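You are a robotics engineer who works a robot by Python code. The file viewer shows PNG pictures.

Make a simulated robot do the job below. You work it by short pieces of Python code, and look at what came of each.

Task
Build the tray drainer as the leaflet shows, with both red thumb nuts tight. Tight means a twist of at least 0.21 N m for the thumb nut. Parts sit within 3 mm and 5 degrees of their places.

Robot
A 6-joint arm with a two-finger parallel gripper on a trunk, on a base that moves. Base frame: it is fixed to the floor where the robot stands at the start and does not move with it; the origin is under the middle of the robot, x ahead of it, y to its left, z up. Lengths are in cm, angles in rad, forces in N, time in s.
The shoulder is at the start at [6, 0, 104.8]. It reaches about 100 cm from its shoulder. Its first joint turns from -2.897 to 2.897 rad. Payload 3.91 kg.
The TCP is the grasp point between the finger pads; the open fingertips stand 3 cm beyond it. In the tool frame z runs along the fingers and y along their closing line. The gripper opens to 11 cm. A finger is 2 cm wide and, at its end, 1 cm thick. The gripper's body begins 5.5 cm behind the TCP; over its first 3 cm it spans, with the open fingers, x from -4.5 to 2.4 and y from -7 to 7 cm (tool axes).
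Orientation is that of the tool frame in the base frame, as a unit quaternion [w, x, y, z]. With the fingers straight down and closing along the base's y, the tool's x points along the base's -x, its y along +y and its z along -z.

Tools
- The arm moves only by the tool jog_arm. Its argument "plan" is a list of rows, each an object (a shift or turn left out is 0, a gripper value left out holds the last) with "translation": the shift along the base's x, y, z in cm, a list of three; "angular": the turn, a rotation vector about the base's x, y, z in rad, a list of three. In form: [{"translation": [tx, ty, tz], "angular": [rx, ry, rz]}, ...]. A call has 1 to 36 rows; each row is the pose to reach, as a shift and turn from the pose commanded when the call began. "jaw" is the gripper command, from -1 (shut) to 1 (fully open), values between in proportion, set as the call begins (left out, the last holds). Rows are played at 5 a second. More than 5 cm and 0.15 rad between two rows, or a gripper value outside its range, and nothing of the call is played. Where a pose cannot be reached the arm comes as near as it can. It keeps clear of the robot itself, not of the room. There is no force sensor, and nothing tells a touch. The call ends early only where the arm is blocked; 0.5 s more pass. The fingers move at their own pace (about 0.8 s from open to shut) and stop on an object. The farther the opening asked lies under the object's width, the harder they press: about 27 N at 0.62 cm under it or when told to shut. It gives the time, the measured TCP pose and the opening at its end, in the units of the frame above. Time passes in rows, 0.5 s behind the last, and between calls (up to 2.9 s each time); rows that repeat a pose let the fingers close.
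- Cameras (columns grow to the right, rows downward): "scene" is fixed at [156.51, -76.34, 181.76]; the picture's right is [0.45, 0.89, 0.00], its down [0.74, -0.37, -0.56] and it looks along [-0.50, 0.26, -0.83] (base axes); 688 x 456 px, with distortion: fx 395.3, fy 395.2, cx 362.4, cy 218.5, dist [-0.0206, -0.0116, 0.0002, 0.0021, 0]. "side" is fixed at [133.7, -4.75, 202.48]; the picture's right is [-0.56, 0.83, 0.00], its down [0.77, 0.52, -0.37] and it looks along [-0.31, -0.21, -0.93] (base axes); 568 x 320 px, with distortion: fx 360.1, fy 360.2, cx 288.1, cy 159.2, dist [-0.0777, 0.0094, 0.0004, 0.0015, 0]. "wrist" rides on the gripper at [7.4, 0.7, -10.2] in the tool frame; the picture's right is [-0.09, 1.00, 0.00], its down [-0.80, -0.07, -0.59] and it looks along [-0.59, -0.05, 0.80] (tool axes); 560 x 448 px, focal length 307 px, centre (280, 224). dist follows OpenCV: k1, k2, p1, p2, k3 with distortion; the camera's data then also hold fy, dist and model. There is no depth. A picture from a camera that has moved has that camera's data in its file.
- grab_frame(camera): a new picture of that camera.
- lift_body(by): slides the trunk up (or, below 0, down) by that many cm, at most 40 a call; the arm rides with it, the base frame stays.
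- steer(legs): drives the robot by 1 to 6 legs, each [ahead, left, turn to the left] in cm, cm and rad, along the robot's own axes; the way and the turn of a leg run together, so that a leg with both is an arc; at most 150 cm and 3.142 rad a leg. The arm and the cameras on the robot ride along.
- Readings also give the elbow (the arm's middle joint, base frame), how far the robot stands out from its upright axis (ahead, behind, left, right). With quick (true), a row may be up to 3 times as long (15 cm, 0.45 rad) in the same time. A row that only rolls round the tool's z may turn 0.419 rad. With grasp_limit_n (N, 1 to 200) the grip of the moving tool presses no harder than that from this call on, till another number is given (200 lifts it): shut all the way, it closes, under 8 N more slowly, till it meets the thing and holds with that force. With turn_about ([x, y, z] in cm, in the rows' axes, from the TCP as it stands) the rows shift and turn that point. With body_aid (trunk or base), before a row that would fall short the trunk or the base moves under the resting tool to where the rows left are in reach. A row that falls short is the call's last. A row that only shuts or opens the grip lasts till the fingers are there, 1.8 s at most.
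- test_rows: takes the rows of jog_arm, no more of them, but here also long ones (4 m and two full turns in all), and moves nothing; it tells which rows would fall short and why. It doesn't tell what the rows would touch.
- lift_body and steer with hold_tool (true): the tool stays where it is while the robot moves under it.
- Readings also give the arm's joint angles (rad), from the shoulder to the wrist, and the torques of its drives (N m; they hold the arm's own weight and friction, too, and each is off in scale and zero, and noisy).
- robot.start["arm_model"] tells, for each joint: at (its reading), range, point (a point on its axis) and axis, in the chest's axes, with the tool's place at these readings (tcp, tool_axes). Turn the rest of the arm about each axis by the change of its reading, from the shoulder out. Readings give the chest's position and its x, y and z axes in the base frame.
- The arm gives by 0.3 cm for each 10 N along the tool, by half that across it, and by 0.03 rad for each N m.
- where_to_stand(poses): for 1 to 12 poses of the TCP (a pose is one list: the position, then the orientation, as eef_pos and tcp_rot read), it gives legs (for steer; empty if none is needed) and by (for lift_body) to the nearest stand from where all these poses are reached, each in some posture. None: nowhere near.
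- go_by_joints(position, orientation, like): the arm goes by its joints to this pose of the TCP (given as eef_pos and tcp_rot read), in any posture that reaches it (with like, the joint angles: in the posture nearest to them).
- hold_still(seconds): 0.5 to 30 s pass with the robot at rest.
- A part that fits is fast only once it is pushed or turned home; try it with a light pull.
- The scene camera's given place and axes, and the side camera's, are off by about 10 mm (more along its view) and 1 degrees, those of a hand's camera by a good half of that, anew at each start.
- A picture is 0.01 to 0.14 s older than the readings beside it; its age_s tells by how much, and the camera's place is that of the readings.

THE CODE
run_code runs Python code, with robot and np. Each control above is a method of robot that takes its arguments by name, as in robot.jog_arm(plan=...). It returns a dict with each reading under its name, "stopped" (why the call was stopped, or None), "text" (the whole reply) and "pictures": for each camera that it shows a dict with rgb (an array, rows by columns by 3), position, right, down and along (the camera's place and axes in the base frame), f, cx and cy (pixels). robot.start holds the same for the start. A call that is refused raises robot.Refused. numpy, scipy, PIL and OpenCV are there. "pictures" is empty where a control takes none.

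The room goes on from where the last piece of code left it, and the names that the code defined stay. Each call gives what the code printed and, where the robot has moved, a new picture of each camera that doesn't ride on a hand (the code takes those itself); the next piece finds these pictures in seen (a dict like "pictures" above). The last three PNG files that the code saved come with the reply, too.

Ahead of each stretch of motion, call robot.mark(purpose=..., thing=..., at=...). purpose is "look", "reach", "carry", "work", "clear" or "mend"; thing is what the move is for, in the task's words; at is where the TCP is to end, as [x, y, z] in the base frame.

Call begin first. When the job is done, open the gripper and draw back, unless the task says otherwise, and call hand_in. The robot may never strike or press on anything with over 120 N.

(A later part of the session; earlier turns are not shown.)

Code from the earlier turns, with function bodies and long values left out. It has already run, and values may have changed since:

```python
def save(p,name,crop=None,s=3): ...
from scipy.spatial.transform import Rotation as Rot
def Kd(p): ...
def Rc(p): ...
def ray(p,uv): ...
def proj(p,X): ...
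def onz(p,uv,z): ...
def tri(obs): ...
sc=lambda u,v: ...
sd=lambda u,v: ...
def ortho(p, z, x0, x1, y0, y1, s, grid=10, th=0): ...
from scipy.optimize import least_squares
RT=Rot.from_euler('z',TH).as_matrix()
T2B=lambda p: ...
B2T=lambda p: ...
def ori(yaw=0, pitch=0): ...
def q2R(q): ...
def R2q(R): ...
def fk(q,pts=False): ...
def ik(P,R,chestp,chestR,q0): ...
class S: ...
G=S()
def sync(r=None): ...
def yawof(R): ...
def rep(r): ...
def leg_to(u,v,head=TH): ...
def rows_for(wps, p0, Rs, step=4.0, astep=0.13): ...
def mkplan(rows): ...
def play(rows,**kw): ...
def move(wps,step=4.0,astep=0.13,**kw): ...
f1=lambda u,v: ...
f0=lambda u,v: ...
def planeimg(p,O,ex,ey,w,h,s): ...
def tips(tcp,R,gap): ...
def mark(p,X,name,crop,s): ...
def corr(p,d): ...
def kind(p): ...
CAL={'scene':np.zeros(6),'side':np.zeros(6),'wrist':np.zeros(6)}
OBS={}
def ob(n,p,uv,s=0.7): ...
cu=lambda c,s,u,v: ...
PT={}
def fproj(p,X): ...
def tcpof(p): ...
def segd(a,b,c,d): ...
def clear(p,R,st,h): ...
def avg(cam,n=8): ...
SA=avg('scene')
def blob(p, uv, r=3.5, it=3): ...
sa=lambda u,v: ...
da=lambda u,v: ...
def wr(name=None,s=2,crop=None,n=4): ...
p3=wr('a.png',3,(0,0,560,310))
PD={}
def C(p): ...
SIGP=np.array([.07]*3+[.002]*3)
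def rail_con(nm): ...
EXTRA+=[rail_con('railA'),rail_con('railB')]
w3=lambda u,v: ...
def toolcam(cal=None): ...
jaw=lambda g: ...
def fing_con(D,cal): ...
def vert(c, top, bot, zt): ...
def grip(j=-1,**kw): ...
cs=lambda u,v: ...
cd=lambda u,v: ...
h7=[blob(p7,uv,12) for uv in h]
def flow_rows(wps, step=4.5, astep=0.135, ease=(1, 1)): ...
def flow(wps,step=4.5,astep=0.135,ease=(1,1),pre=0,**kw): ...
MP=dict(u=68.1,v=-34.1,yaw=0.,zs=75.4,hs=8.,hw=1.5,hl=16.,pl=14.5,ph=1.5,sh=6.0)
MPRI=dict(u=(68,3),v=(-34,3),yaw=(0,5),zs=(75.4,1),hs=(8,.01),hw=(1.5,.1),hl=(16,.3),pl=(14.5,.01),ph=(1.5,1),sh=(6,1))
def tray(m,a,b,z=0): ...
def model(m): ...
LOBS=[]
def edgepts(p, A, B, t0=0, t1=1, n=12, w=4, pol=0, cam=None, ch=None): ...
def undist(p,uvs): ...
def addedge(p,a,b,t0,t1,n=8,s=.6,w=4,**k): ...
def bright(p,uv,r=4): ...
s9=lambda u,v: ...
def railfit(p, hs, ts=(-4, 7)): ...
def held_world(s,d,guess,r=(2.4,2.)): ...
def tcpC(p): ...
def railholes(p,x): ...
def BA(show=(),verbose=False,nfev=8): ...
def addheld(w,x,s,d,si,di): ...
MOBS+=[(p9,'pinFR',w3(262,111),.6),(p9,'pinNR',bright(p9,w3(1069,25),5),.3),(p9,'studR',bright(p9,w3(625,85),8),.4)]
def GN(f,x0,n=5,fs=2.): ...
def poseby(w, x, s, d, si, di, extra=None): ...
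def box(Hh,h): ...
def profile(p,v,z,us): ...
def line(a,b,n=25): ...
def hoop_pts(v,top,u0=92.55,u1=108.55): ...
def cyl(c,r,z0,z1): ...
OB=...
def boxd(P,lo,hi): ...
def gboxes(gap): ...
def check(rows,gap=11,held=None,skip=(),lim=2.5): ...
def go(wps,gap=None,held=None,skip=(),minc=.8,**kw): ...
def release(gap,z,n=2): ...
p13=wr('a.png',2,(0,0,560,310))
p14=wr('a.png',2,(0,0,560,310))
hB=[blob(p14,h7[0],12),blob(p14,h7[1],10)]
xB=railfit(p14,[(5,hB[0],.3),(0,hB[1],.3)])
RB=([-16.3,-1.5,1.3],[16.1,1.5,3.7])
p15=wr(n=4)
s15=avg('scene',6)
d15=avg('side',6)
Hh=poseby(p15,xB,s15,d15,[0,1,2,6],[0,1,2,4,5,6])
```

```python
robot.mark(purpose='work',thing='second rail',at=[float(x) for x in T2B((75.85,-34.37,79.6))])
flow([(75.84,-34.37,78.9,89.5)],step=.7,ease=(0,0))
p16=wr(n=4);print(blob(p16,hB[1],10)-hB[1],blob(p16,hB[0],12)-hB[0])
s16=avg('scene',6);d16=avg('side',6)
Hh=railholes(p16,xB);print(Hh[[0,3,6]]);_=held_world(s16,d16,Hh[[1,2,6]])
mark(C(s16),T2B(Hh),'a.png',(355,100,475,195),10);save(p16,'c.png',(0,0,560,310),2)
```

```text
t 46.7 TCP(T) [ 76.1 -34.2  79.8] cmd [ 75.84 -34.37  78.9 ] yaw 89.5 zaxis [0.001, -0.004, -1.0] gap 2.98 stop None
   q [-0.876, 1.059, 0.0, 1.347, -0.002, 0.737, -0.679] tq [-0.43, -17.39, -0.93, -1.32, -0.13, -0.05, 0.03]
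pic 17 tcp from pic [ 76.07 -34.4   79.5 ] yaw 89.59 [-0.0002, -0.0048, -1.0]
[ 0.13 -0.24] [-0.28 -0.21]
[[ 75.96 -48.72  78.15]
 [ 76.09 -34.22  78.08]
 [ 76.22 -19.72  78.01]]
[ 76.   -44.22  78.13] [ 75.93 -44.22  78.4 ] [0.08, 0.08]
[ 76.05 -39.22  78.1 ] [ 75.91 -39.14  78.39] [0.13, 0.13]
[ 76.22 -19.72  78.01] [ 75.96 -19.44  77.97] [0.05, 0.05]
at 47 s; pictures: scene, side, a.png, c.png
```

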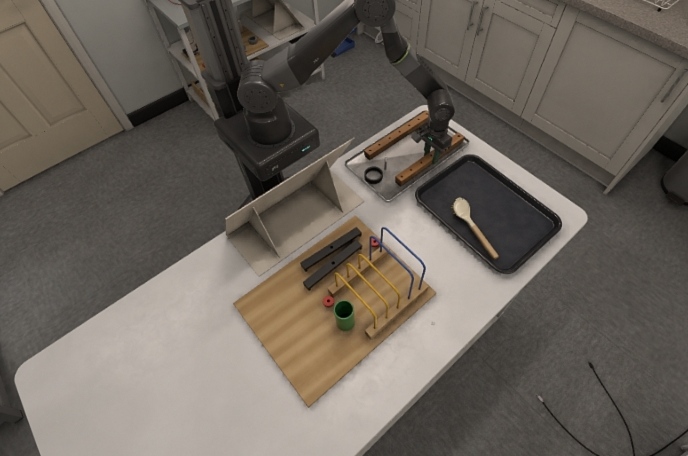

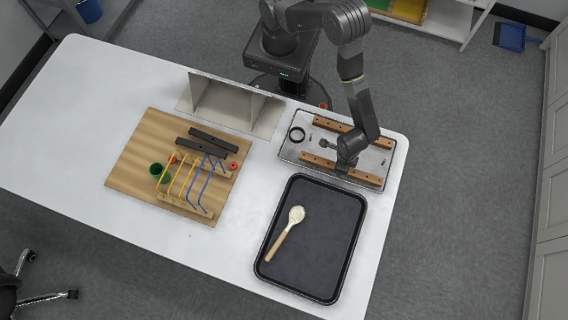

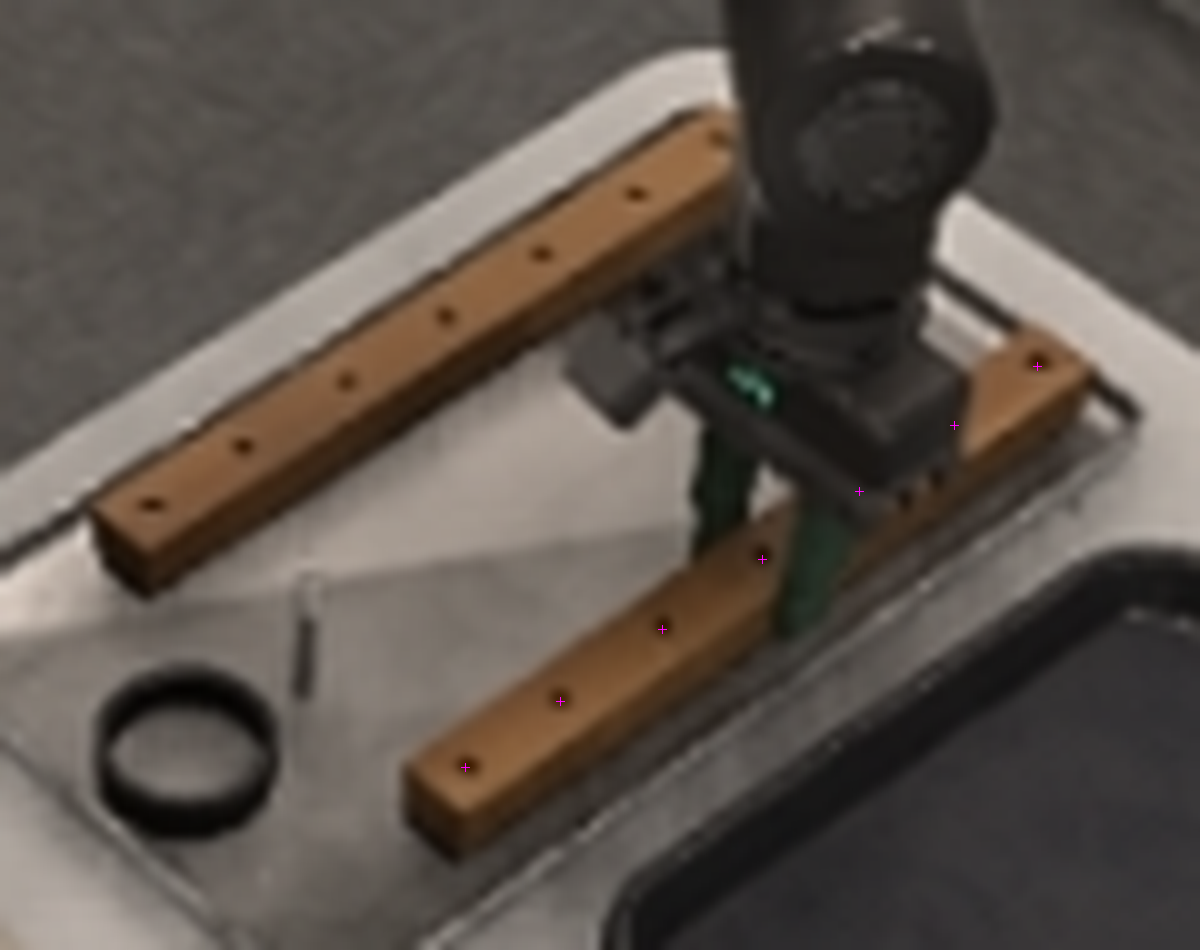

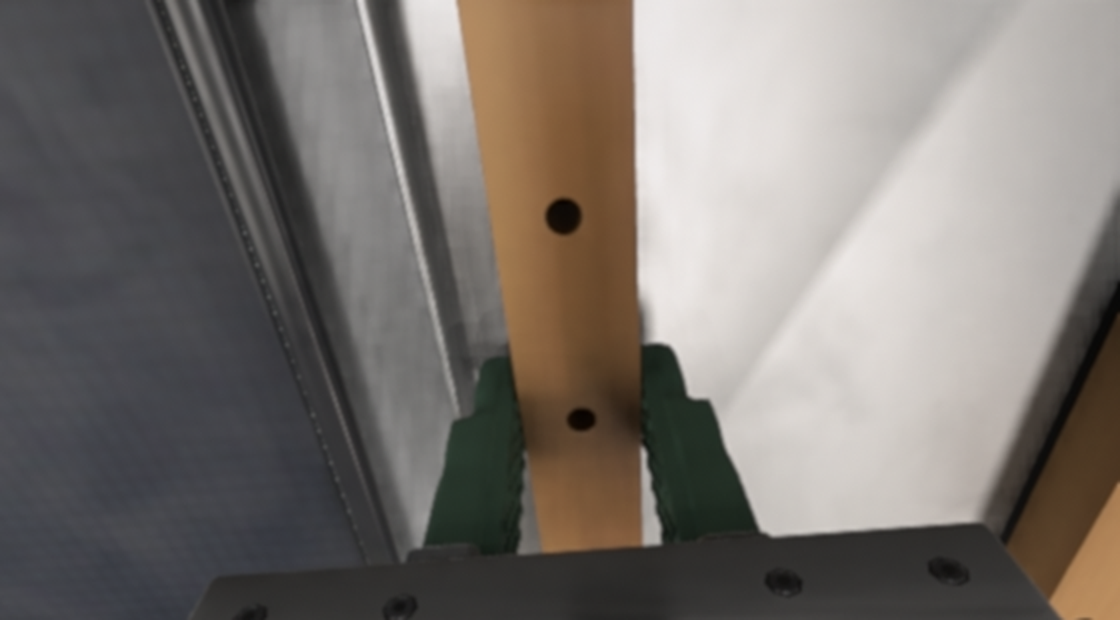

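```python
tc=toolcam()
for a in[(322,868),(1477,783),(612,828),(1150,803)]: print('body',onz(tc,w3(*a),-5.5))
for a in[(272,848),(1527,775)]: print('open carriage',onz(tc,w3(*a),-5.5))
for a in[(1125,588),(1165,592),(620,632),(585,640)]:
    o,v=ray(tc,w3(*a));print('finger step (gap 6)',o+v*(.95-o[0])/v[0])
c3=C(p3);BARS={}
for nm,cs_ in(('bar1',[(955,18),(953,95),(1501,8),(1478,85)]),('bar2',[(883,184),(887,250),(1392,125),(1378,190)])):
    X=np.array([B2T(onz(c3,w3(*a),77.88)) for a in cs_]);d=(X[2]+X[3]-X[0]-X[1])/2
    BARS[nm]=(X.mean(0),np.degrees(np.arctan2(d[1],d[0])));print(nm,X,X.mean(0),PT[nm],'len',np.linalg.norm(d),'yaw',BARS[nm][1])
c14=C(p14);w2=lambda u,v:cu((0,0),2,u,v)
print(vert(c14,w2(907,91),w2(864,77),77.88))
save(p14,'a.png',(380,0,560,240),6);save(SA,'b.png',(292,220,372,298),14)
# the gripper's outline against the fixed pictures
t,R=tcpC(p15);Xg=[t+R@[x,y,z] for x in(-2.4,2.4) for y in(-6,6) for z in(-5.5,-8,-12)]
mark(C(s15),Xg,'c.png',(405,105,465,165),16)
```

```text
body [ 2.32 -5.28 -5.5 ]
body [ 2.35  5.28 -5.5 ]
body [ 2.57 -2.44 -5.5 ]
body [ 2.39  2.41 -5.5 ]
open carriage [ 2.63 -5.61 -5.5 ]
open carriage [ 2.41  5.69 -5.5 ]
finger step (gap 6) [0.95 3.79 0.28]
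finger step (gap 6) [0.95 4.32 0.09]
finger step (gap 6) [ 0.95 -3.82  0.23]
finger step (gap 6) [ 0.95 -4.33  0.09]
bar1 [[ 79.42 -93.95  77.88]
 [ 81.91 -94.06  77.88]
 [ 80.94 -73.27  77.88]
 [ 83.41 -73.33  77.88]] [ 81.42 -83.66  77.88] [ 81.43 -83.6   77.85] len 20.760966775163663 yaw 85.82292934026734
bar2 [[ 84.8  -97.01  77.88]
 [ 87.36 -96.99  77.88]
 [ 84.52 -76.37  77.88]
 [ 86.89 -76.31  77.88]] [ 85.89 -86.67  77.88] [ 85.98 -86.6   77.85] len 20.66607504532523 yaw 91.04575976815487
(array([ 87.52, -96.93,  77.88]), np.float64(75.85919481956216))
at 47 s; pictures: a.png, b.png, c.png
```

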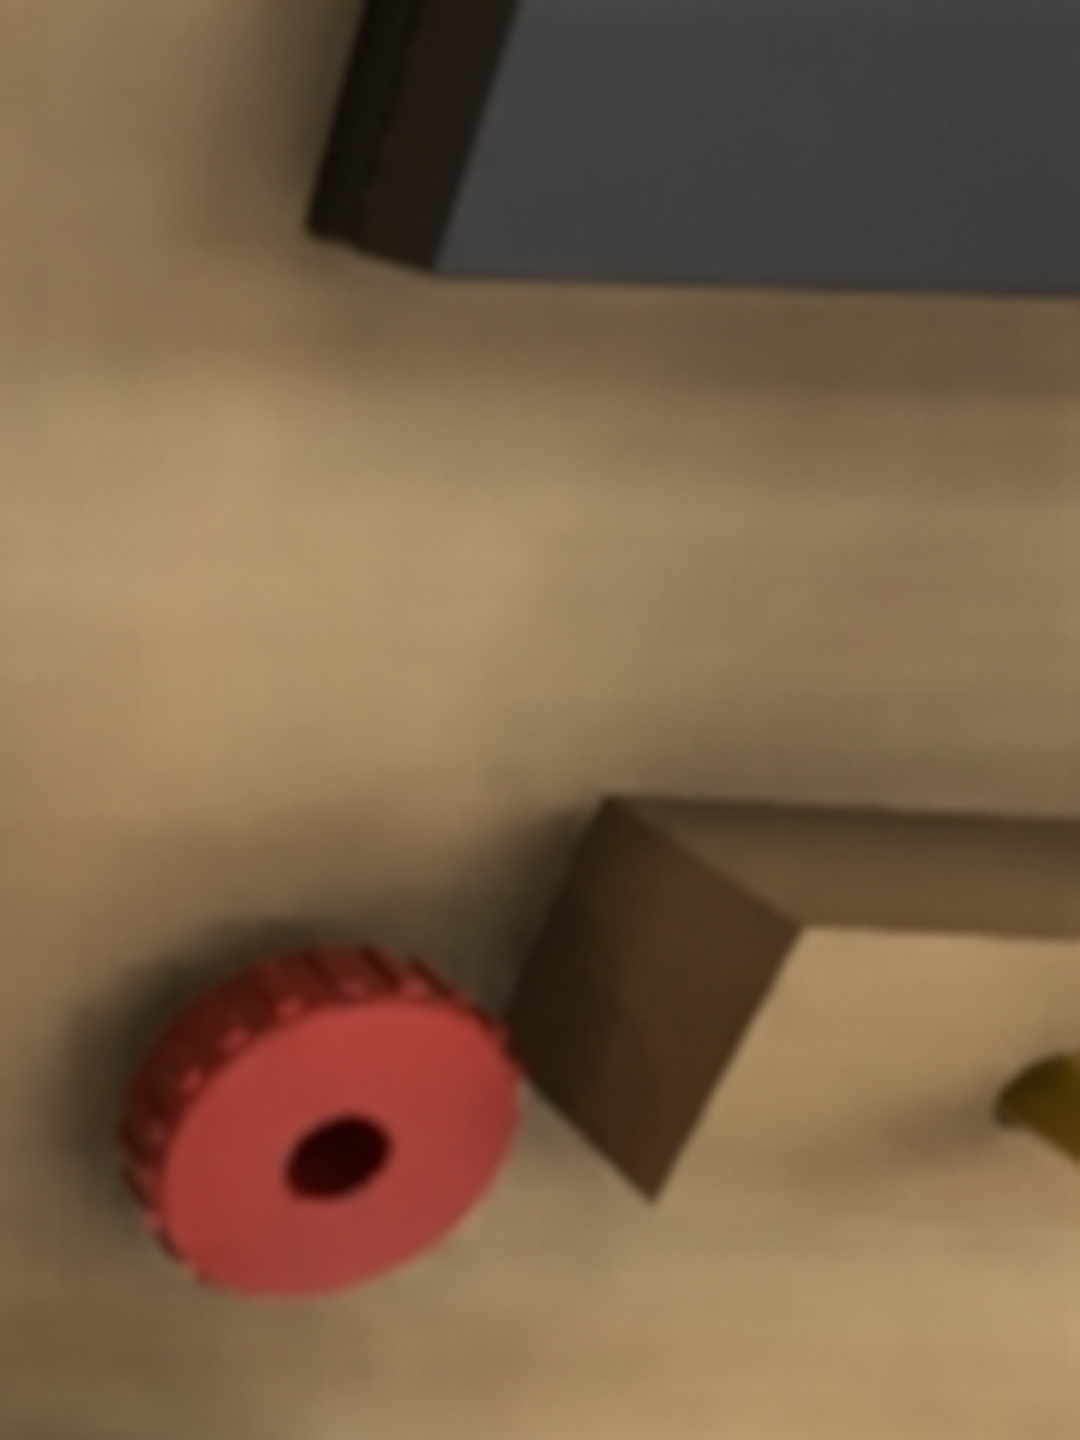

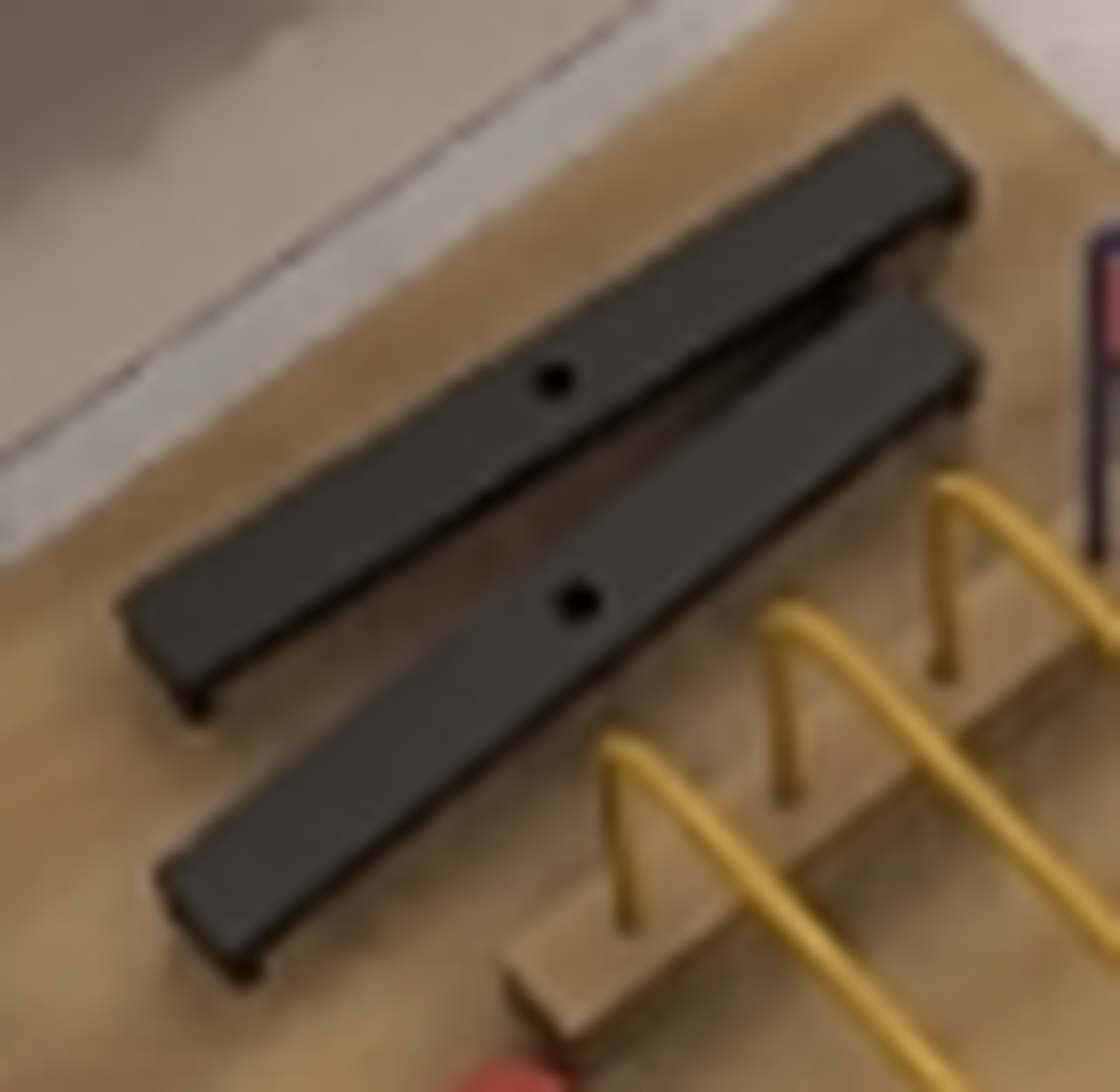

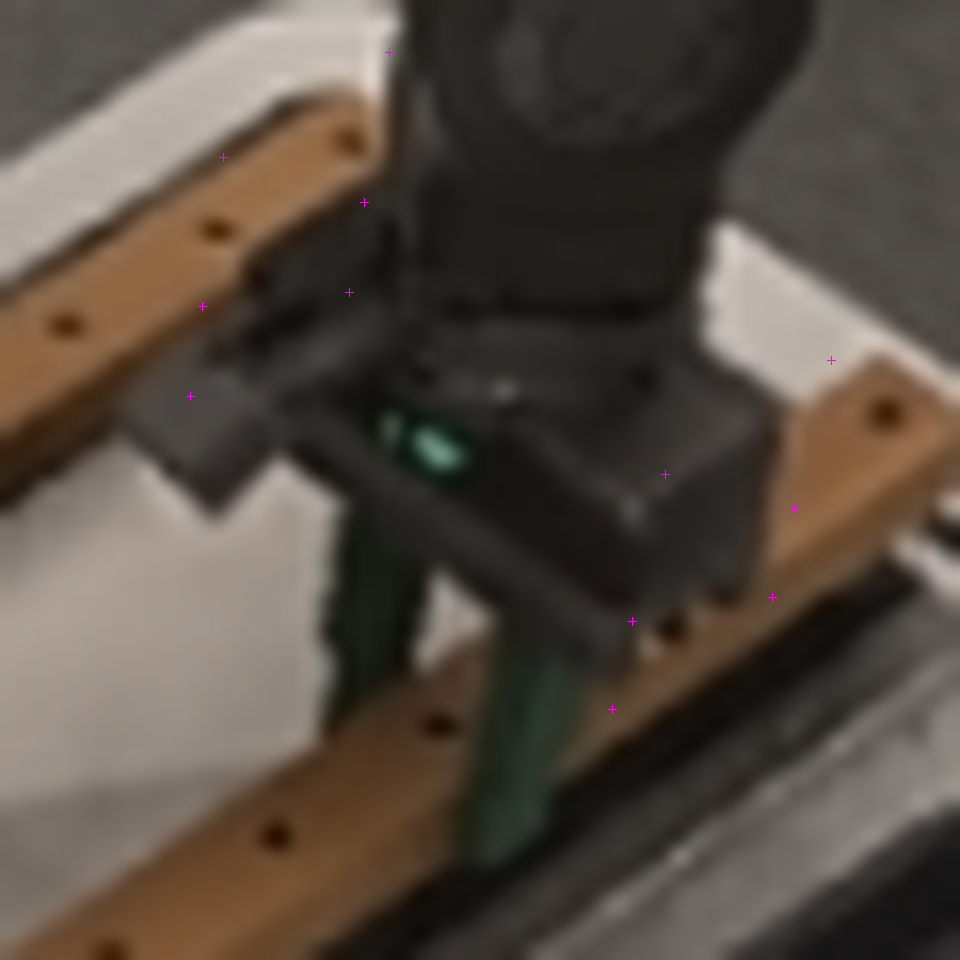

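```python
def gboxes(gap):
    h=gap/2
    return {'f1':([-1,h,0],[1,h+1.0,3]),'f2':([-1,-h-1.0,0],[1,-h,3]),'f1u':([-1,h,-5.5],[1,h+1.5,0.1]),'f2u':([-1,-h-1.5,-5.5],[1,-h,0.1]),'body':([-2.4,-max(5.45,h+1.5),-13],[2.4,max(5.45,h+1.5),-5.5]),'block':([-4.5,-2.2,-11],[0,2.2,-5.5]),
      'cam':([5.5,-2.3,-15],[11,2.8,-8.8]),'brk':([2,-2,-17],[8,2,-11]),'wrist':([-5,-5,-26],[5,5,-13])}
robot.mark(purpose='clear',thing='second rail',at=[float(x) for x in T2B((76,-34.3,85))])
release(3.95,79.6,1)
robot.mark(purpose='reach',thing='first clamp bar',at=[float(x) for x in T2B((81.4,-83.6,79.6))])
go([(76,-34.5,83.5,89.5),(78,-42,88,89),(82,-62,89,87.5),(81.6,-80,86.5,86),(81.35,-83.6,83.2,85.8)],gap=4)
p17=wr('a.png',3,(0,0,560,310))
b=blob(p17,fproj(C(p17),T2B(PT['bar1'])),12);print(b,B2T(onz(C(p17),b,77.87)),PT['bar1'])
```

```text
t 47.5 TCP(T) [ 76.1  -34.19  79.8 ] cmd [ 75.84 -34.37  79.6 ] yaw 89.7 zaxis [0.004, 0.001, -1.0] gap 3.99 stop None
   q [-0.876, 1.054, 0.0, 1.358, -0.003, 0.724, -0.677] tq [0.78, -24.66, -1.17, -4.46, -0.63, -0.11, 0.0]
rows 14 near: {}
t 51.2 TCP(T) [ 81.58 -83.48  83.07] cmd [ 81.35 -83.6   83.2 ] yaw 85.7 zaxis [-0.004, -0.001, -1.0] gap 3.99 stop None
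   q [0.091, 0.88, 0.0, 1.655, 0.0, 0.609, -1.581] tq [0.21, -20.58, -1.11, -3.27, -0.68, -0.02, 0.11]
pic 18 tcp from pic [ 81.55 -83.55  83.17] yaw 85.73 [-0.0036, -0.0007, -1.0]
[288.78 169.55] [ 81.47 -83.61  77.87] [ 81.43 -83.6   77.85]
at 51 s; pictures: scene, side, a.png
```

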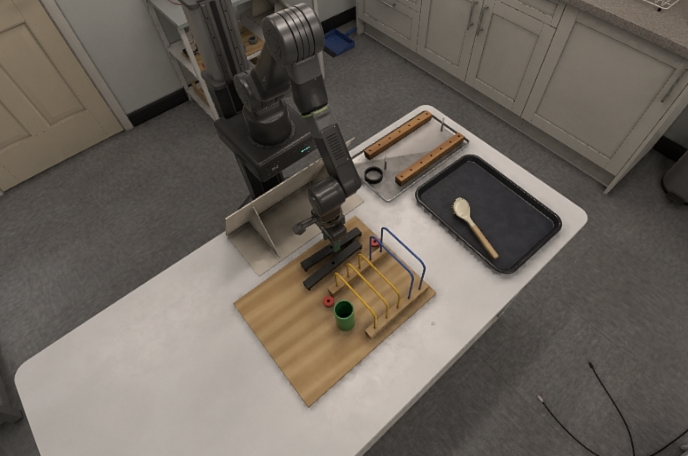

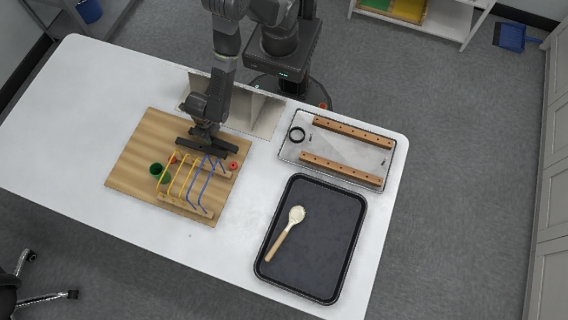

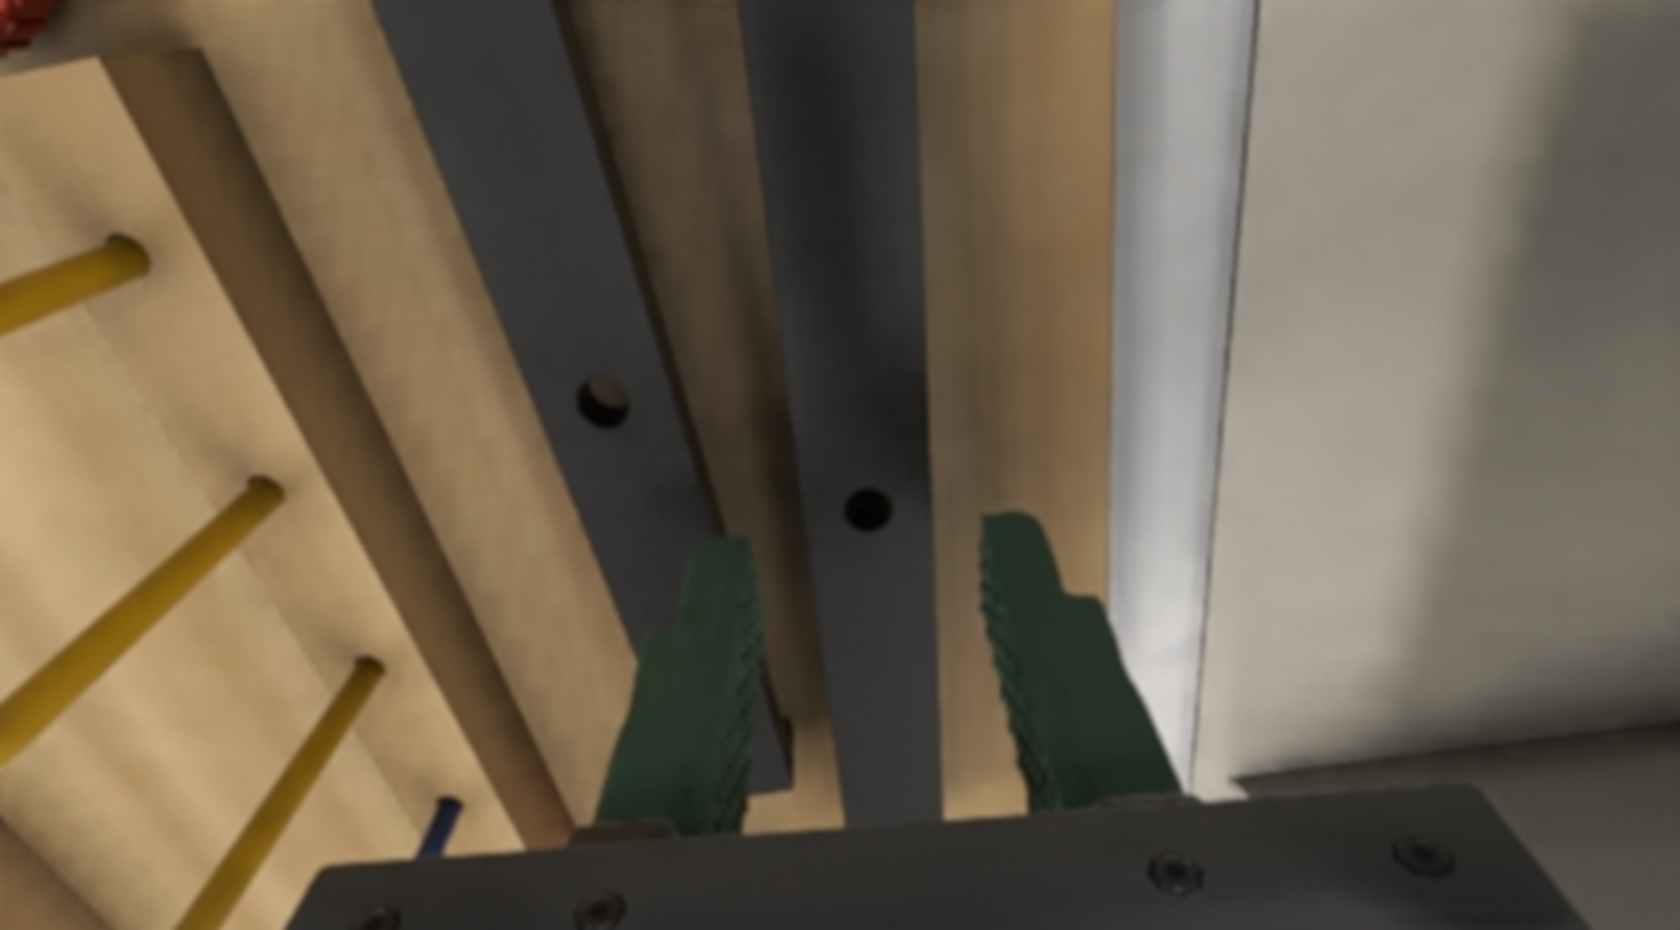

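```python
go([(81.22,-83.7,79.65,85.85)],step=1.6,jaw=jaw(3.5),gap=3.5)
grip()
p18=wr('a.png',3,(0,0,560,310))
hb=blob(p18,fproj(C(p18),T2B(PT['bar1'])),13);print(hb,B2T(onz(C(p18),hb,77.87)),PT['bar1'])
```

```text
rows 4 near: {}
t 52.4 TCP(T) [ 81.29 -83.7   79.67] cmd [ 81.22 -83.7   79.65] yaw 85.7 zaxis [-0.007, -0.0, -1.0] gap 3.47 stop None
   q [0.098, 0.955, 0.0, 1.651, 0.0, 0.539, -1.588] tq [0.07, -21.72, -0.89, -2.98, -0.66, 0.01, 0.06]
t 53.1 TCP(T) [ 81.18 -83.56  79.54] cmd [ 81.22 -83.7   79.65] yaw 85.7 zaxis [-0.0, -0.003, -1.0] gap 2.5 stop None
   q [0.094, 0.953, 0.0, 1.66, -0.01, 0.525, -1.576] tq [0.52, -21.6, -1.08, -3.33, -0.54, 0.0, 0.03]
pic 19 tcp from pic [ 81.1  -83.73  79.61] yaw 85.69 [-0.0004, -0.0068, -1.0]
[290.3  204.23] [ 81.1  -83.65  77.87] [ 81.43 -83.6   77.85]
at 53 s; pictures: scene, side, a.png
```

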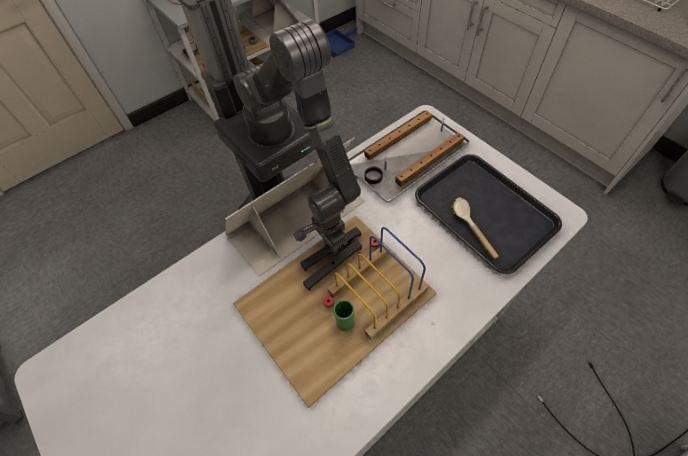

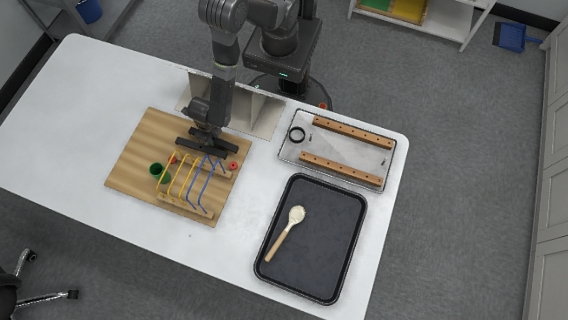

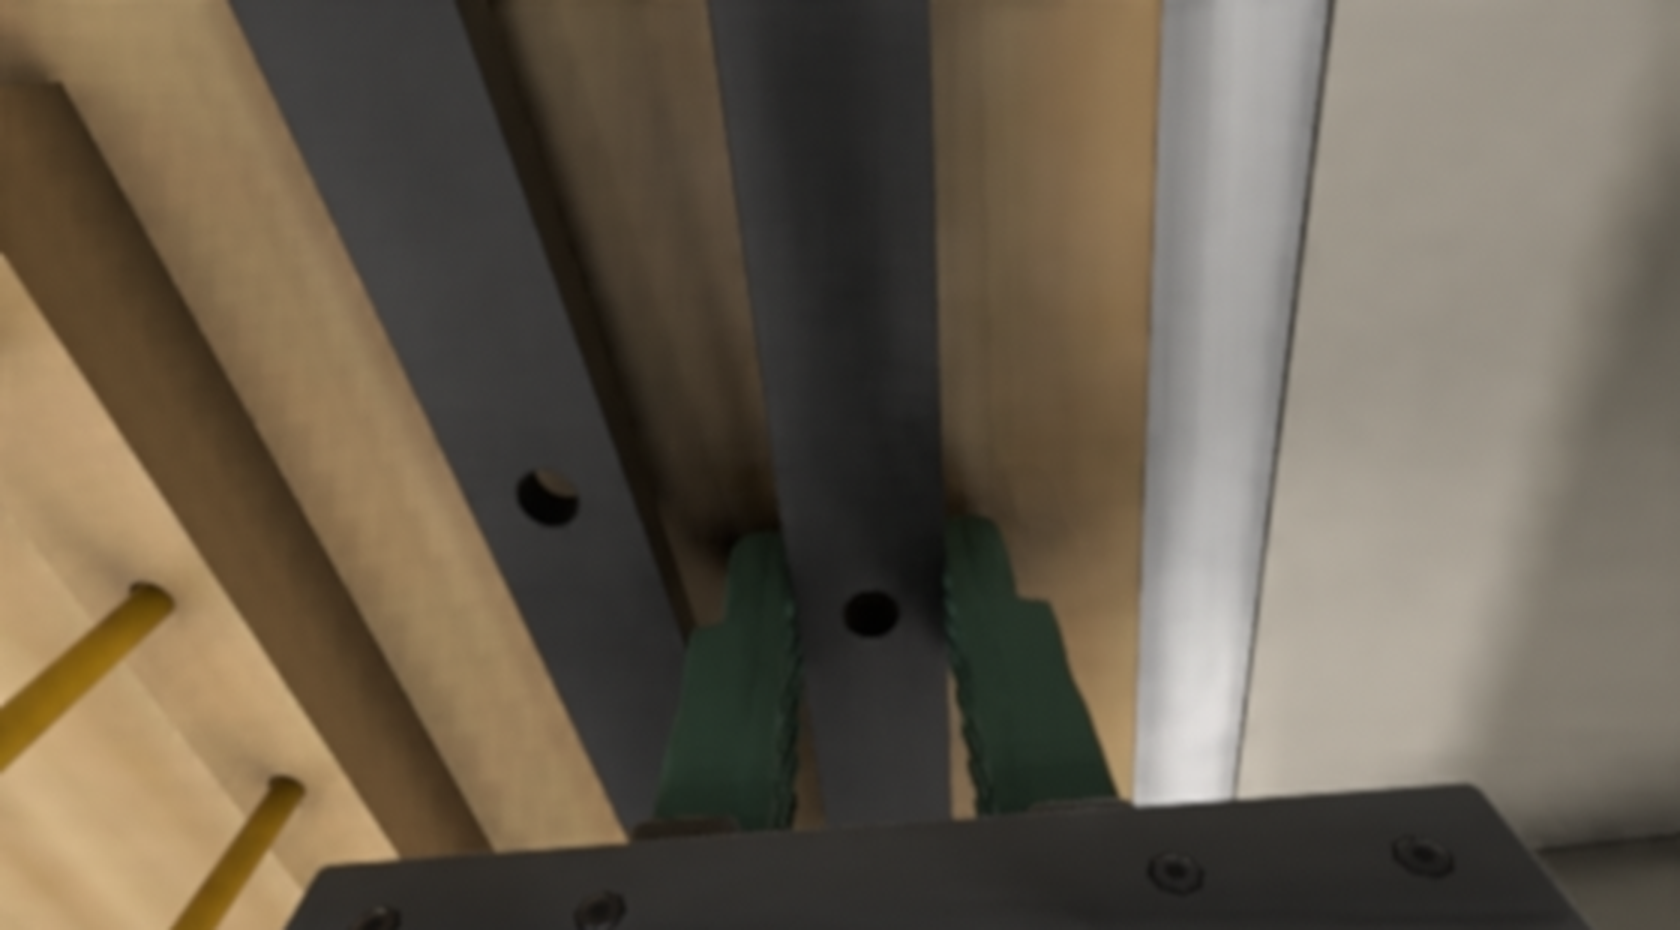

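```python
s18=avg('scene',8);d18=avg('side',8)
HS=[-14.5,-10,-5,0,5,10,14.5]
for nm,a in(('N',-8.02),('F',8.02)):
    for i,b_ in enumerate(HS):
        X=tray(MP,a,b_);X[2]=78.15;k=nm+str(i+1);PT[k]=X
        for p,r in((s18,2.3),(d18,2.0)): ob(k,p,blob(p,fproj(C(p),T2B(X)),r,5),.25 if 0<i<6 else .8)
EXTRA+=[rail_con('N'),rail_con('F')]
def barfit(p,h,hw=1.25):
    tc=toolcam();pa=np.array([0,0,1.7,0,0.])
    def pts(x,a,b): return x[:3]+Rot.from_euler('zy',x[3:5]).as_matrix()@np.array([a,b,0])
    E=[edgepts(p,B2T(pts(pa,2.5,sg*hw)),B2T(pts(pa,7.8,sg*hw)),0,1,10,5,cam=tc) for sg in(-1,1)]
    def f(x):
        r=[(fproj(tc,pts(x,0,0))-h)/.3]
        for sg,e in zip((-1,1),E):
            A,B=fproj(tc,pts(x,0,sg*hw)),fproj(tc,pts(x,7,sg*hw));d=(B-A)/np.linalg.norm(B-A);r.append(((e-A)@[-d[1],d[0]])/.4)
        return np.r_[np.concatenate(r),x[4]/.01,(x[2]-1.7)/.1]
    s=least_squares(f,pa,loss='soft_l1');print('bar in tool',s.x[:3],np.degrees(s.x[3:]),np.abs(s.fun).max());return s.x
xb=barfit(p18,hb)
robot.mark(purpose='carry',thing='first clamp bar',at=[float(x) for x in T2B((68.1,-19.6,80.8))])
BB=([-10.4,-1.25,1.7],[10.4,1.25,3.8])
go([(81.2,-83.2,85,85.8),(81.5,-72,89.5,82),(79,-54,90,55),(71,-37,89.5,14),(67,-27.5,88,0)],held=BB)
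p19=wr('a.png',3,(0,0,560,310),n=8)
```

```text
bar in tool [ 0.14 -0.02  1.4 ] [0.04 0.23] 3.044483559086353
rows 17 near: {('leaflet', 'cam'): (1.4, 8)}
t 57.7 TCP(T) [ 67.02 -27.54  88.1 ] cmd [ 67.  -27.5  88. ] yaw 0.0 zaxis [0.002, 0.002, -1.0] gap 2.5 stop None
   q [-1.08, 0.888, 0.0, 1.382, -0.002, 0.869, 1.087] tq [0.79, -23.7, -1.17, -5.97, -0.78, 0.01, 0.0]
pic 20 tcp from pic [ 66.74 -27.47  88.29] yaw 0.06 [-0.0002, -0.0008, -1.0]
at 58 s; pictures: scene, side, a.png
```

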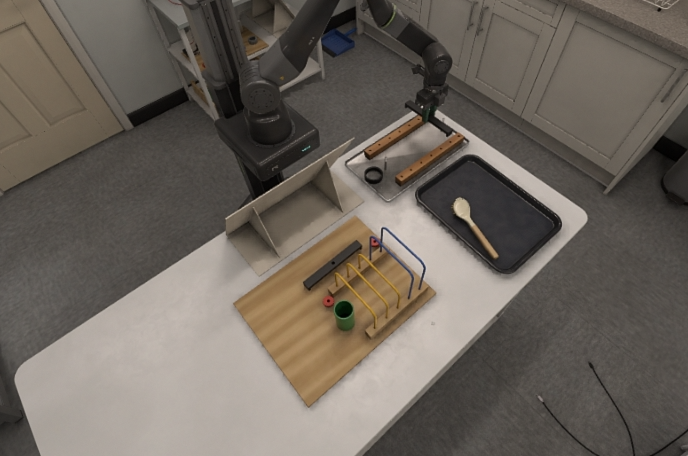

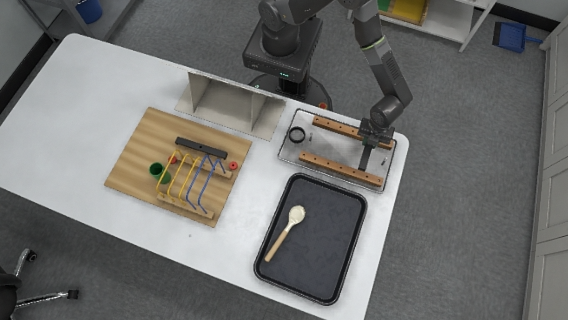

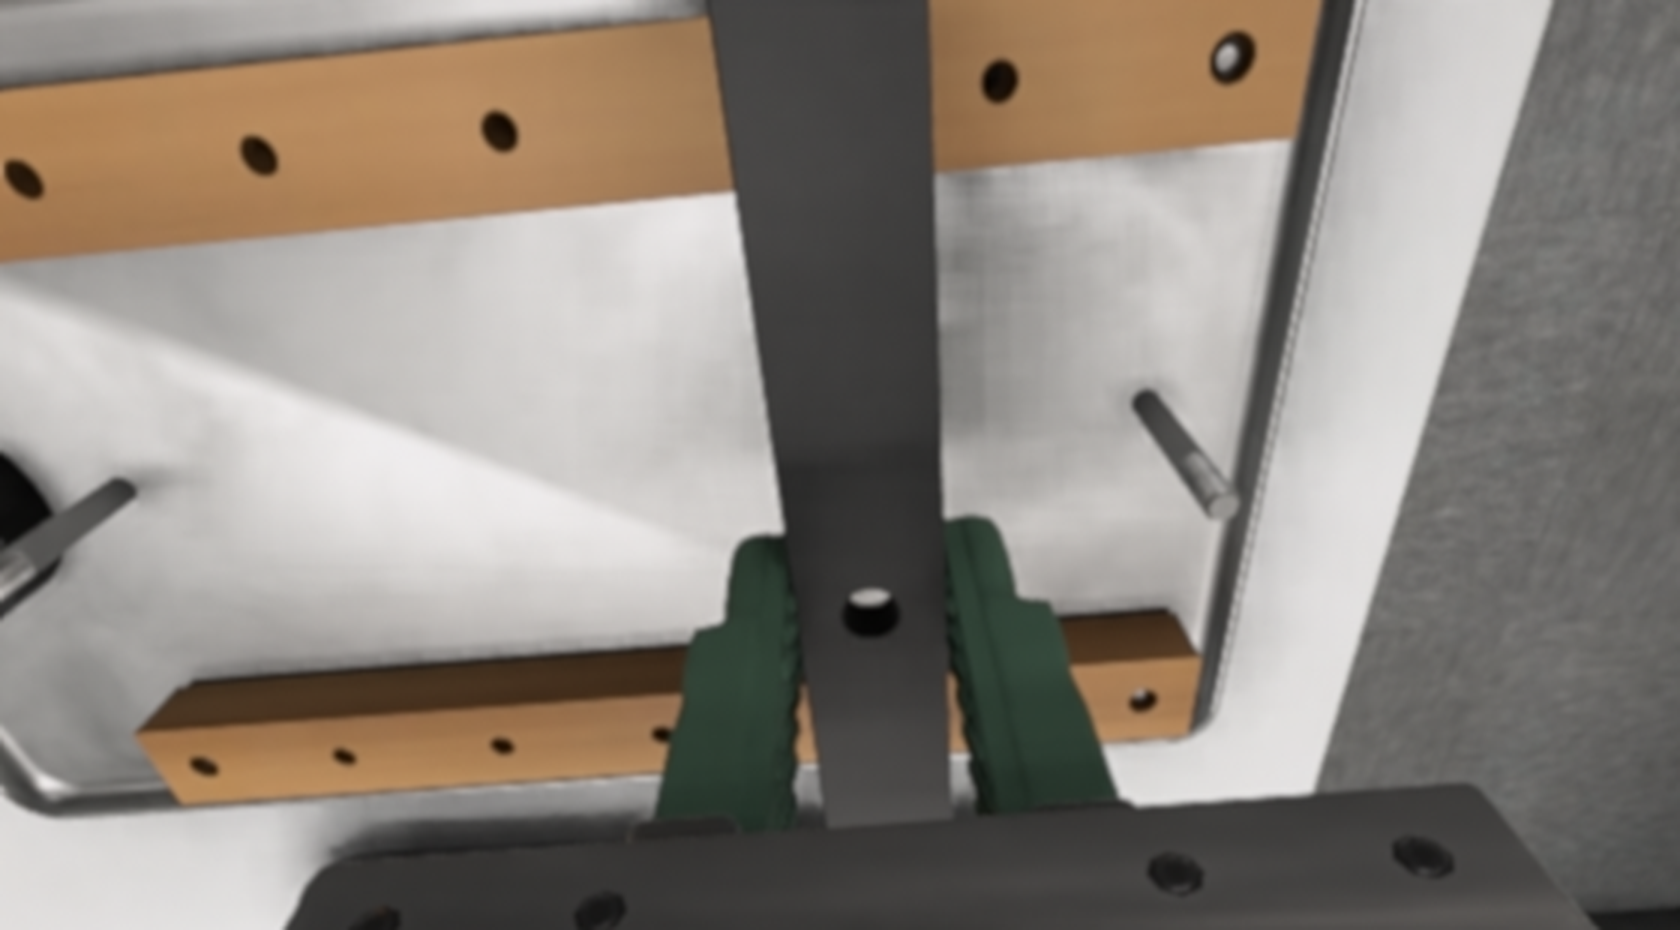

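```python
def ring_blob(p,uv,r):
    # centre of a hole that may hold a bright spot: use redness (wood) instead of brightness
    a=p['rgb'].astype('f4');g=np.clip((a[...,0]-a[...,2])*2.5,0,255)
    return blob({'rgb':np.dstack([g,g,g])},uv,r,4)
def holer(p,X,d=.72):
    c=C(p);return d/2*c['f']/((T2B(X)-c['position'])@c['along'])
def seeholes(p,names,s=.25,add=True):
    out={}
    for n in names:
        end=n[-1] in'17';uv=fproj(C(p),T2B(PT[n]));r=holer(p,PT[n],.95 if end else .72)*1.35+2
        b=ring_blob(p,uv,r) if end else blob(p,uv,r,5);out[n]=b
        if add: ob(n,p,b,s*(2 if end else 1))
    return out
LOBS.clear()
print(seeholes(p19,['N3','N4','N6','N7','F1','F2','F3','F7']));ob('N2',p19,w3(24,179),.4)
seeholes(p13,['railB3','railB4','railB5']);ob('railB3',p14,hB[0],.3);ob('railB4',p14,hB[1],.3)
ob('nut2',p13,blob(p13,w2(811,302),9),.5);ob('nut2',p14,blob(p14,w2(872,385),11),.5)
ob('bar1',p17,b,.4);ob('bar2',p17,w3(603,401),.6)
MOBS.append((p19,'studL',w3(1221,504),.5))
for k in('stud1 base','stud1 top','stud2 base','stud2 top','stripNL','stripNR'): OBS.pop(k,None)
MPRI['zs']=(75.85,.01);MPRI['hs']=(8.0,.01)
src=open('ba.py').read().replace("for fn in EXTRA:","D['M']=M\n        for fn in EXTRA:");open('ba.py','w').write(src);exec(src)
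def pin_con(D,cal):
    M=D['M'];return np.ravel([(D[a][:2]-M[b][:2])/.04 for a,b in(('N1','pinNR'),('N7','pinNL'),('F1','pinFR'),('F7','pinFL'))]).tolist()+[(D['N4'][2]-D['F4'][2])/.05,(np.linalg.norm(D['N1']-D['N7'])-29)/.02,(np.linalg.norm(D['F1']-D['F7'])-29)/.02,(np.linalg.norm(D['railB1']-D['railB7'])-29)/.02]
EXTRA.append(pin_con)
BA(show=('N1','N4','N7','F1','F4','F7','railB4','nut','bar'))
print(model(MP)['studL'],model(MP)['studR'],B2T(tcpC(p19)[0]))
s19=avg('scene',4);d=np.abs(s19['rgb'].astype(int)-SA['rgb']).sum(-1)
save(np.clip(d*2,0,255).astype('u1'),'a.png',(200,90,600,420),2)
mark(C(p19),T2B([model(MP)['studL'],model(MP)['studL']-[0,0,6.05],model(MP)['studR']-[0,0,6.05]]),'b.png',(350,100,450,200),10)
```

```text
{'N3': array([85.92, 51.45]), 'N4': array([166.19,  43.31]), 'N6': array([332.66,  26.64]), 'N7': array([410.16,  18.81]), 'F1': array([ 67.57, 254.91]), 'F2': array([114.3 , 251.72]), 'F3': array([167.  , 248.22]), 'F7': array([380.4 , 232.89])}
wrist [-0.61 -0.26 -1.54] [-0.34  0.29  0.44] +- [0.03 0.04 0.04] [0.1  0.1  0.09]
u=68.00(0.05) v=-34.14(0.05) yaw=-0.33(0.10) zs=75.85(0.01) hs=8.00(0.01) hw=1.30(0.20) hl=16.00(0.30) pl=14.50(0.01) ph=1.91(0.08) sh=5.53(0.09)
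pose corr max [1.32 0.47 0.53 1.09 0.2  0.4  0.03 0.03 1.63 0.86 1.04 1.55] cost 38.5 dof 315
nut1 [ 88.37 -72.2   77.2 ] [0.06 0.08 0.14] [0.0, 0.1, 0.1]
nut2 [ 94.11 -94.94  77.14] [0.05 0.06 0.1 ] [0.2, 0.2, 0.4, 0.3, 0.3, 0.5]
bar1 [ 81.46 -83.6   77.9 ] [0.05 0.07 0.14] [0.2, 0.0, 0.1, 0.1]
bar2 [ 85.98 -86.6   77.83] [0.05 0.06 0.14] [0.2, 0.1, 0.1, 0.2]
railB4 [  94.94 -102.54   78.01] [0.04 0.04 0.06] [0.0, 0.0, 0.1, 0.1, 0.0, 0.3, 0.1]
N1 [ 59.9  -48.63  78.23] [0.05 0.05 0.07] [0.2, 0.3]
N4 [ 59.99 -34.13  78.24] [0.05 0.05 0.07] [0.2, 0.1, 0.1]
N7 [ 60.08 -19.62  78.24] [0.06 0.06 0.07] [0.1, 0.2, 0.0]
F1 [ 75.92 -48.67  78.24] [0.05 0.05 0.07] [0.1, 0.4, 0.2]
F4 [ 76.01 -34.17  78.24] [0.06 0.05 0.08] [0.2, 0.1]
F7 [ 76.09 -19.67  78.24] [0.07 0.05 0.07] [0.1, 0.5, 0.0]
M [('pinFR', 0.1), ('pinNR', 0.1), ('pinFR', 0.3), ('pinNR', 0.1), ('studR', 0.0), ('studL', 0.0)]
T [[0.1, 0.1, 0.5, 0.1], [0.1, 0.2, 0.2, 0.1, 0.2, 0.1], [0.1, 0.2, 0.4, 0.2], [0.1, 0.1, 0.1, 0.1, 0.1, 0.0]]
L []
[ 68.08 -19.64  81.38] [ 67.92 -48.64  81.38] [ 66.74 -27.41  88.27]
at 58 s; pictures: a.png, b.png
```

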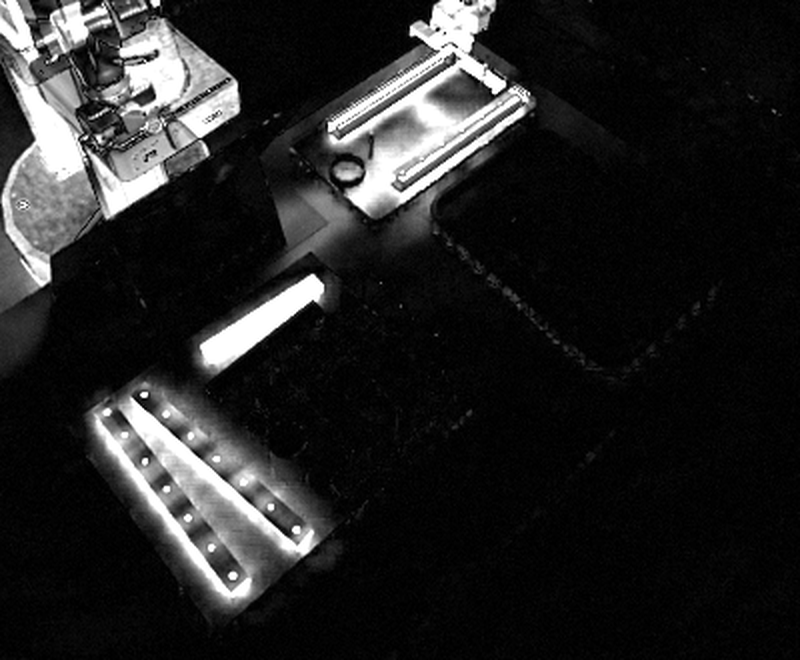

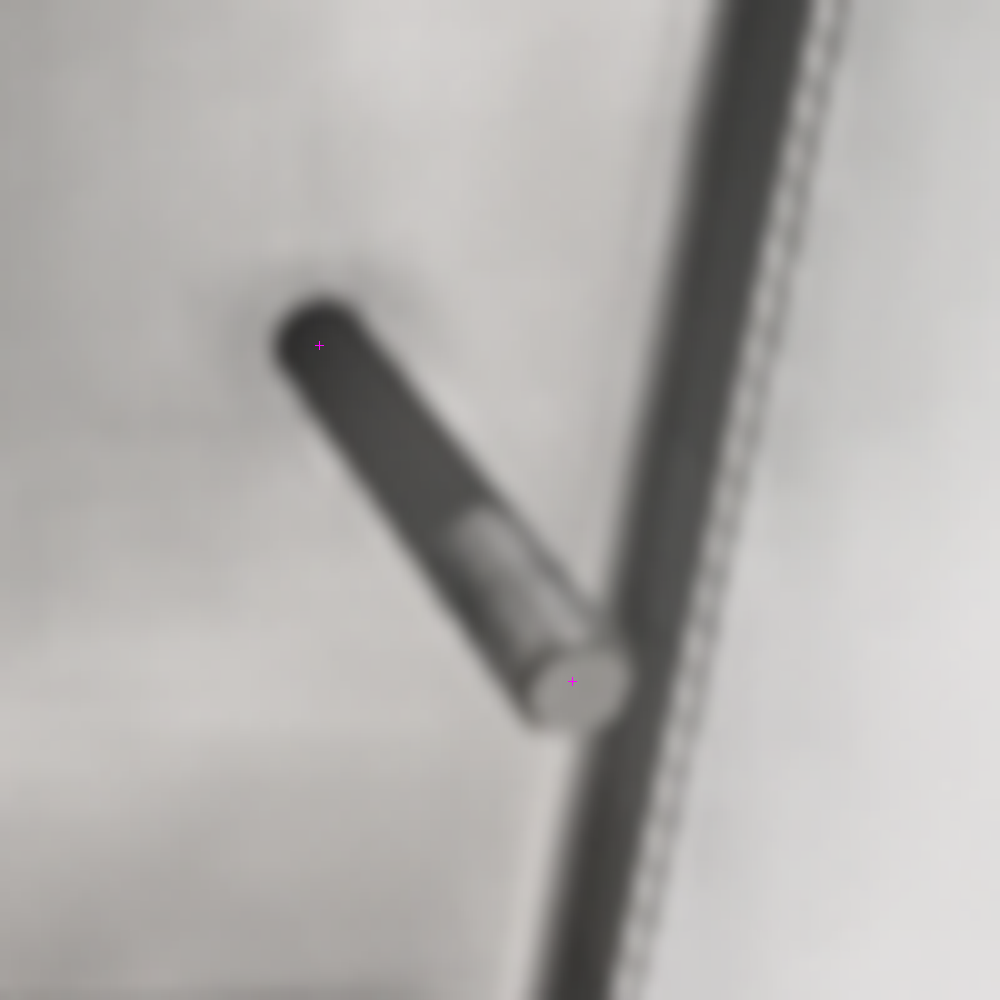

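```python
def inmask(uv,gap,band):
    # is this pixel free of the gripper and of a held bar (band = half width at z=1.4)
    u,v=uv
    if not(12<u<548 and 12<v): return False
    if v>289.3-(u-107)*.0736-9: return False
    tc=toolcam();X=onz(tc,uv,1.4)
    if band and abs(X[1])<band+.55: return False
    for z in np.linspace(-5.5,3.4,12):
        X=onz(tc,uv,z)
        if abs(X[0])<1.5 and gap/2-.4<abs(X[1])<gap/2+1.9: return False
    return True
def pnp(p,names=None,band=1.25,extra=(),verbose=True,avoid=None):
    names=names or [a+str(i) for a in'NF' for i in range(1,8)]
    PD[id(p)]=np.zeros(6)
    ok=[n for n in names if inmask(fproj(C(p),T2B(PT[n])),p['gap'],band) and (avoid is None or not avoid(n))]
    for it in range(2):
        o=seeholes(p,ok,add=False);X=T2B([PT[n] for n in ok]+[e[0] for e in extra]);U=np.array([o[n] for n in ok]+[e[1] for e in extra]);sg=np.array([.5 if n[-1] in'17' else .25 for n in ok]+[e[2] for e in extra])[:,None]
        f=lambda dl:np.r_[dl/SIGP,((fproj(corr(corr(p,dl),CAL['wrist']),X)-U)/sg).ravel()]
        r=least_squares(f,np.zeros(6),loss='soft_l1');PD[id(p)]=r.x
    t,R=tcpC(p)
    if verbose: print('pnp',dict(zip(ok,np.round(np.linalg.norm(r.fun[6:].reshape(-1,2)*sg,axis=1),1).tolist())),'corr',r.x[:3],np.degrees(r.x[3:]));print('  tcp',B2T(t),'cmd',B2T(G.p),'yaw %.2f'%yawof(R),np.round(RT.T@R[:,2],4).tolist())
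    p['holes']=o
    return B2T(t),RT.T@R
go([(68.0,-21,85.8,-.3),(68.2,-19.67,84.35,-.37)],held=BB,step=3.5,skip=('studL',))
p20=wr('a.png',3,(0,0,560,310),n=6)
t,R=pnp(p20)
print('hole',t+R@(xb[:3]+[0,0,1]),model(MP)['studL'])
```

```text
rows 4 near: {}
t 59.0 TCP(T) [ 68.31 -19.73  84.19] cmd [ 68.2  -19.67  84.35] yaw -0.4 zaxis [0.004, -0.001, -1.0] gap 2.5 stop None
   q [-1.122, 1.072, 0.0, 1.115, -0.005, 0.949, 1.14] tq [0.2, -26.9, -0.7, -6.39, -0.79, -0.05, 0.0]
pic 21 tcp from pic [ 68.22 -19.59  84.24] yaw -0.42 [0.0046, -0.0007, -1.0]
pnp {'N5': 0.1, 'N6': 0.1, 'F3': 0.1, 'F4': 0.0, 'F5': 0.1} corr [ 0.07 -0.13 -0.11] [ 0.02 -0.08  0.05]
  tcp [ 68.04 -19.52  84.25] cmd [ 68.2  -19.67  84.35] yaw -0.51 [0.0042, -0.0012, -1.0]
hole [ 67.92 -19.54  81.85] [ 68.08 -19.64  81.38]
at 59 s; pictures: scene, side, a.png
```

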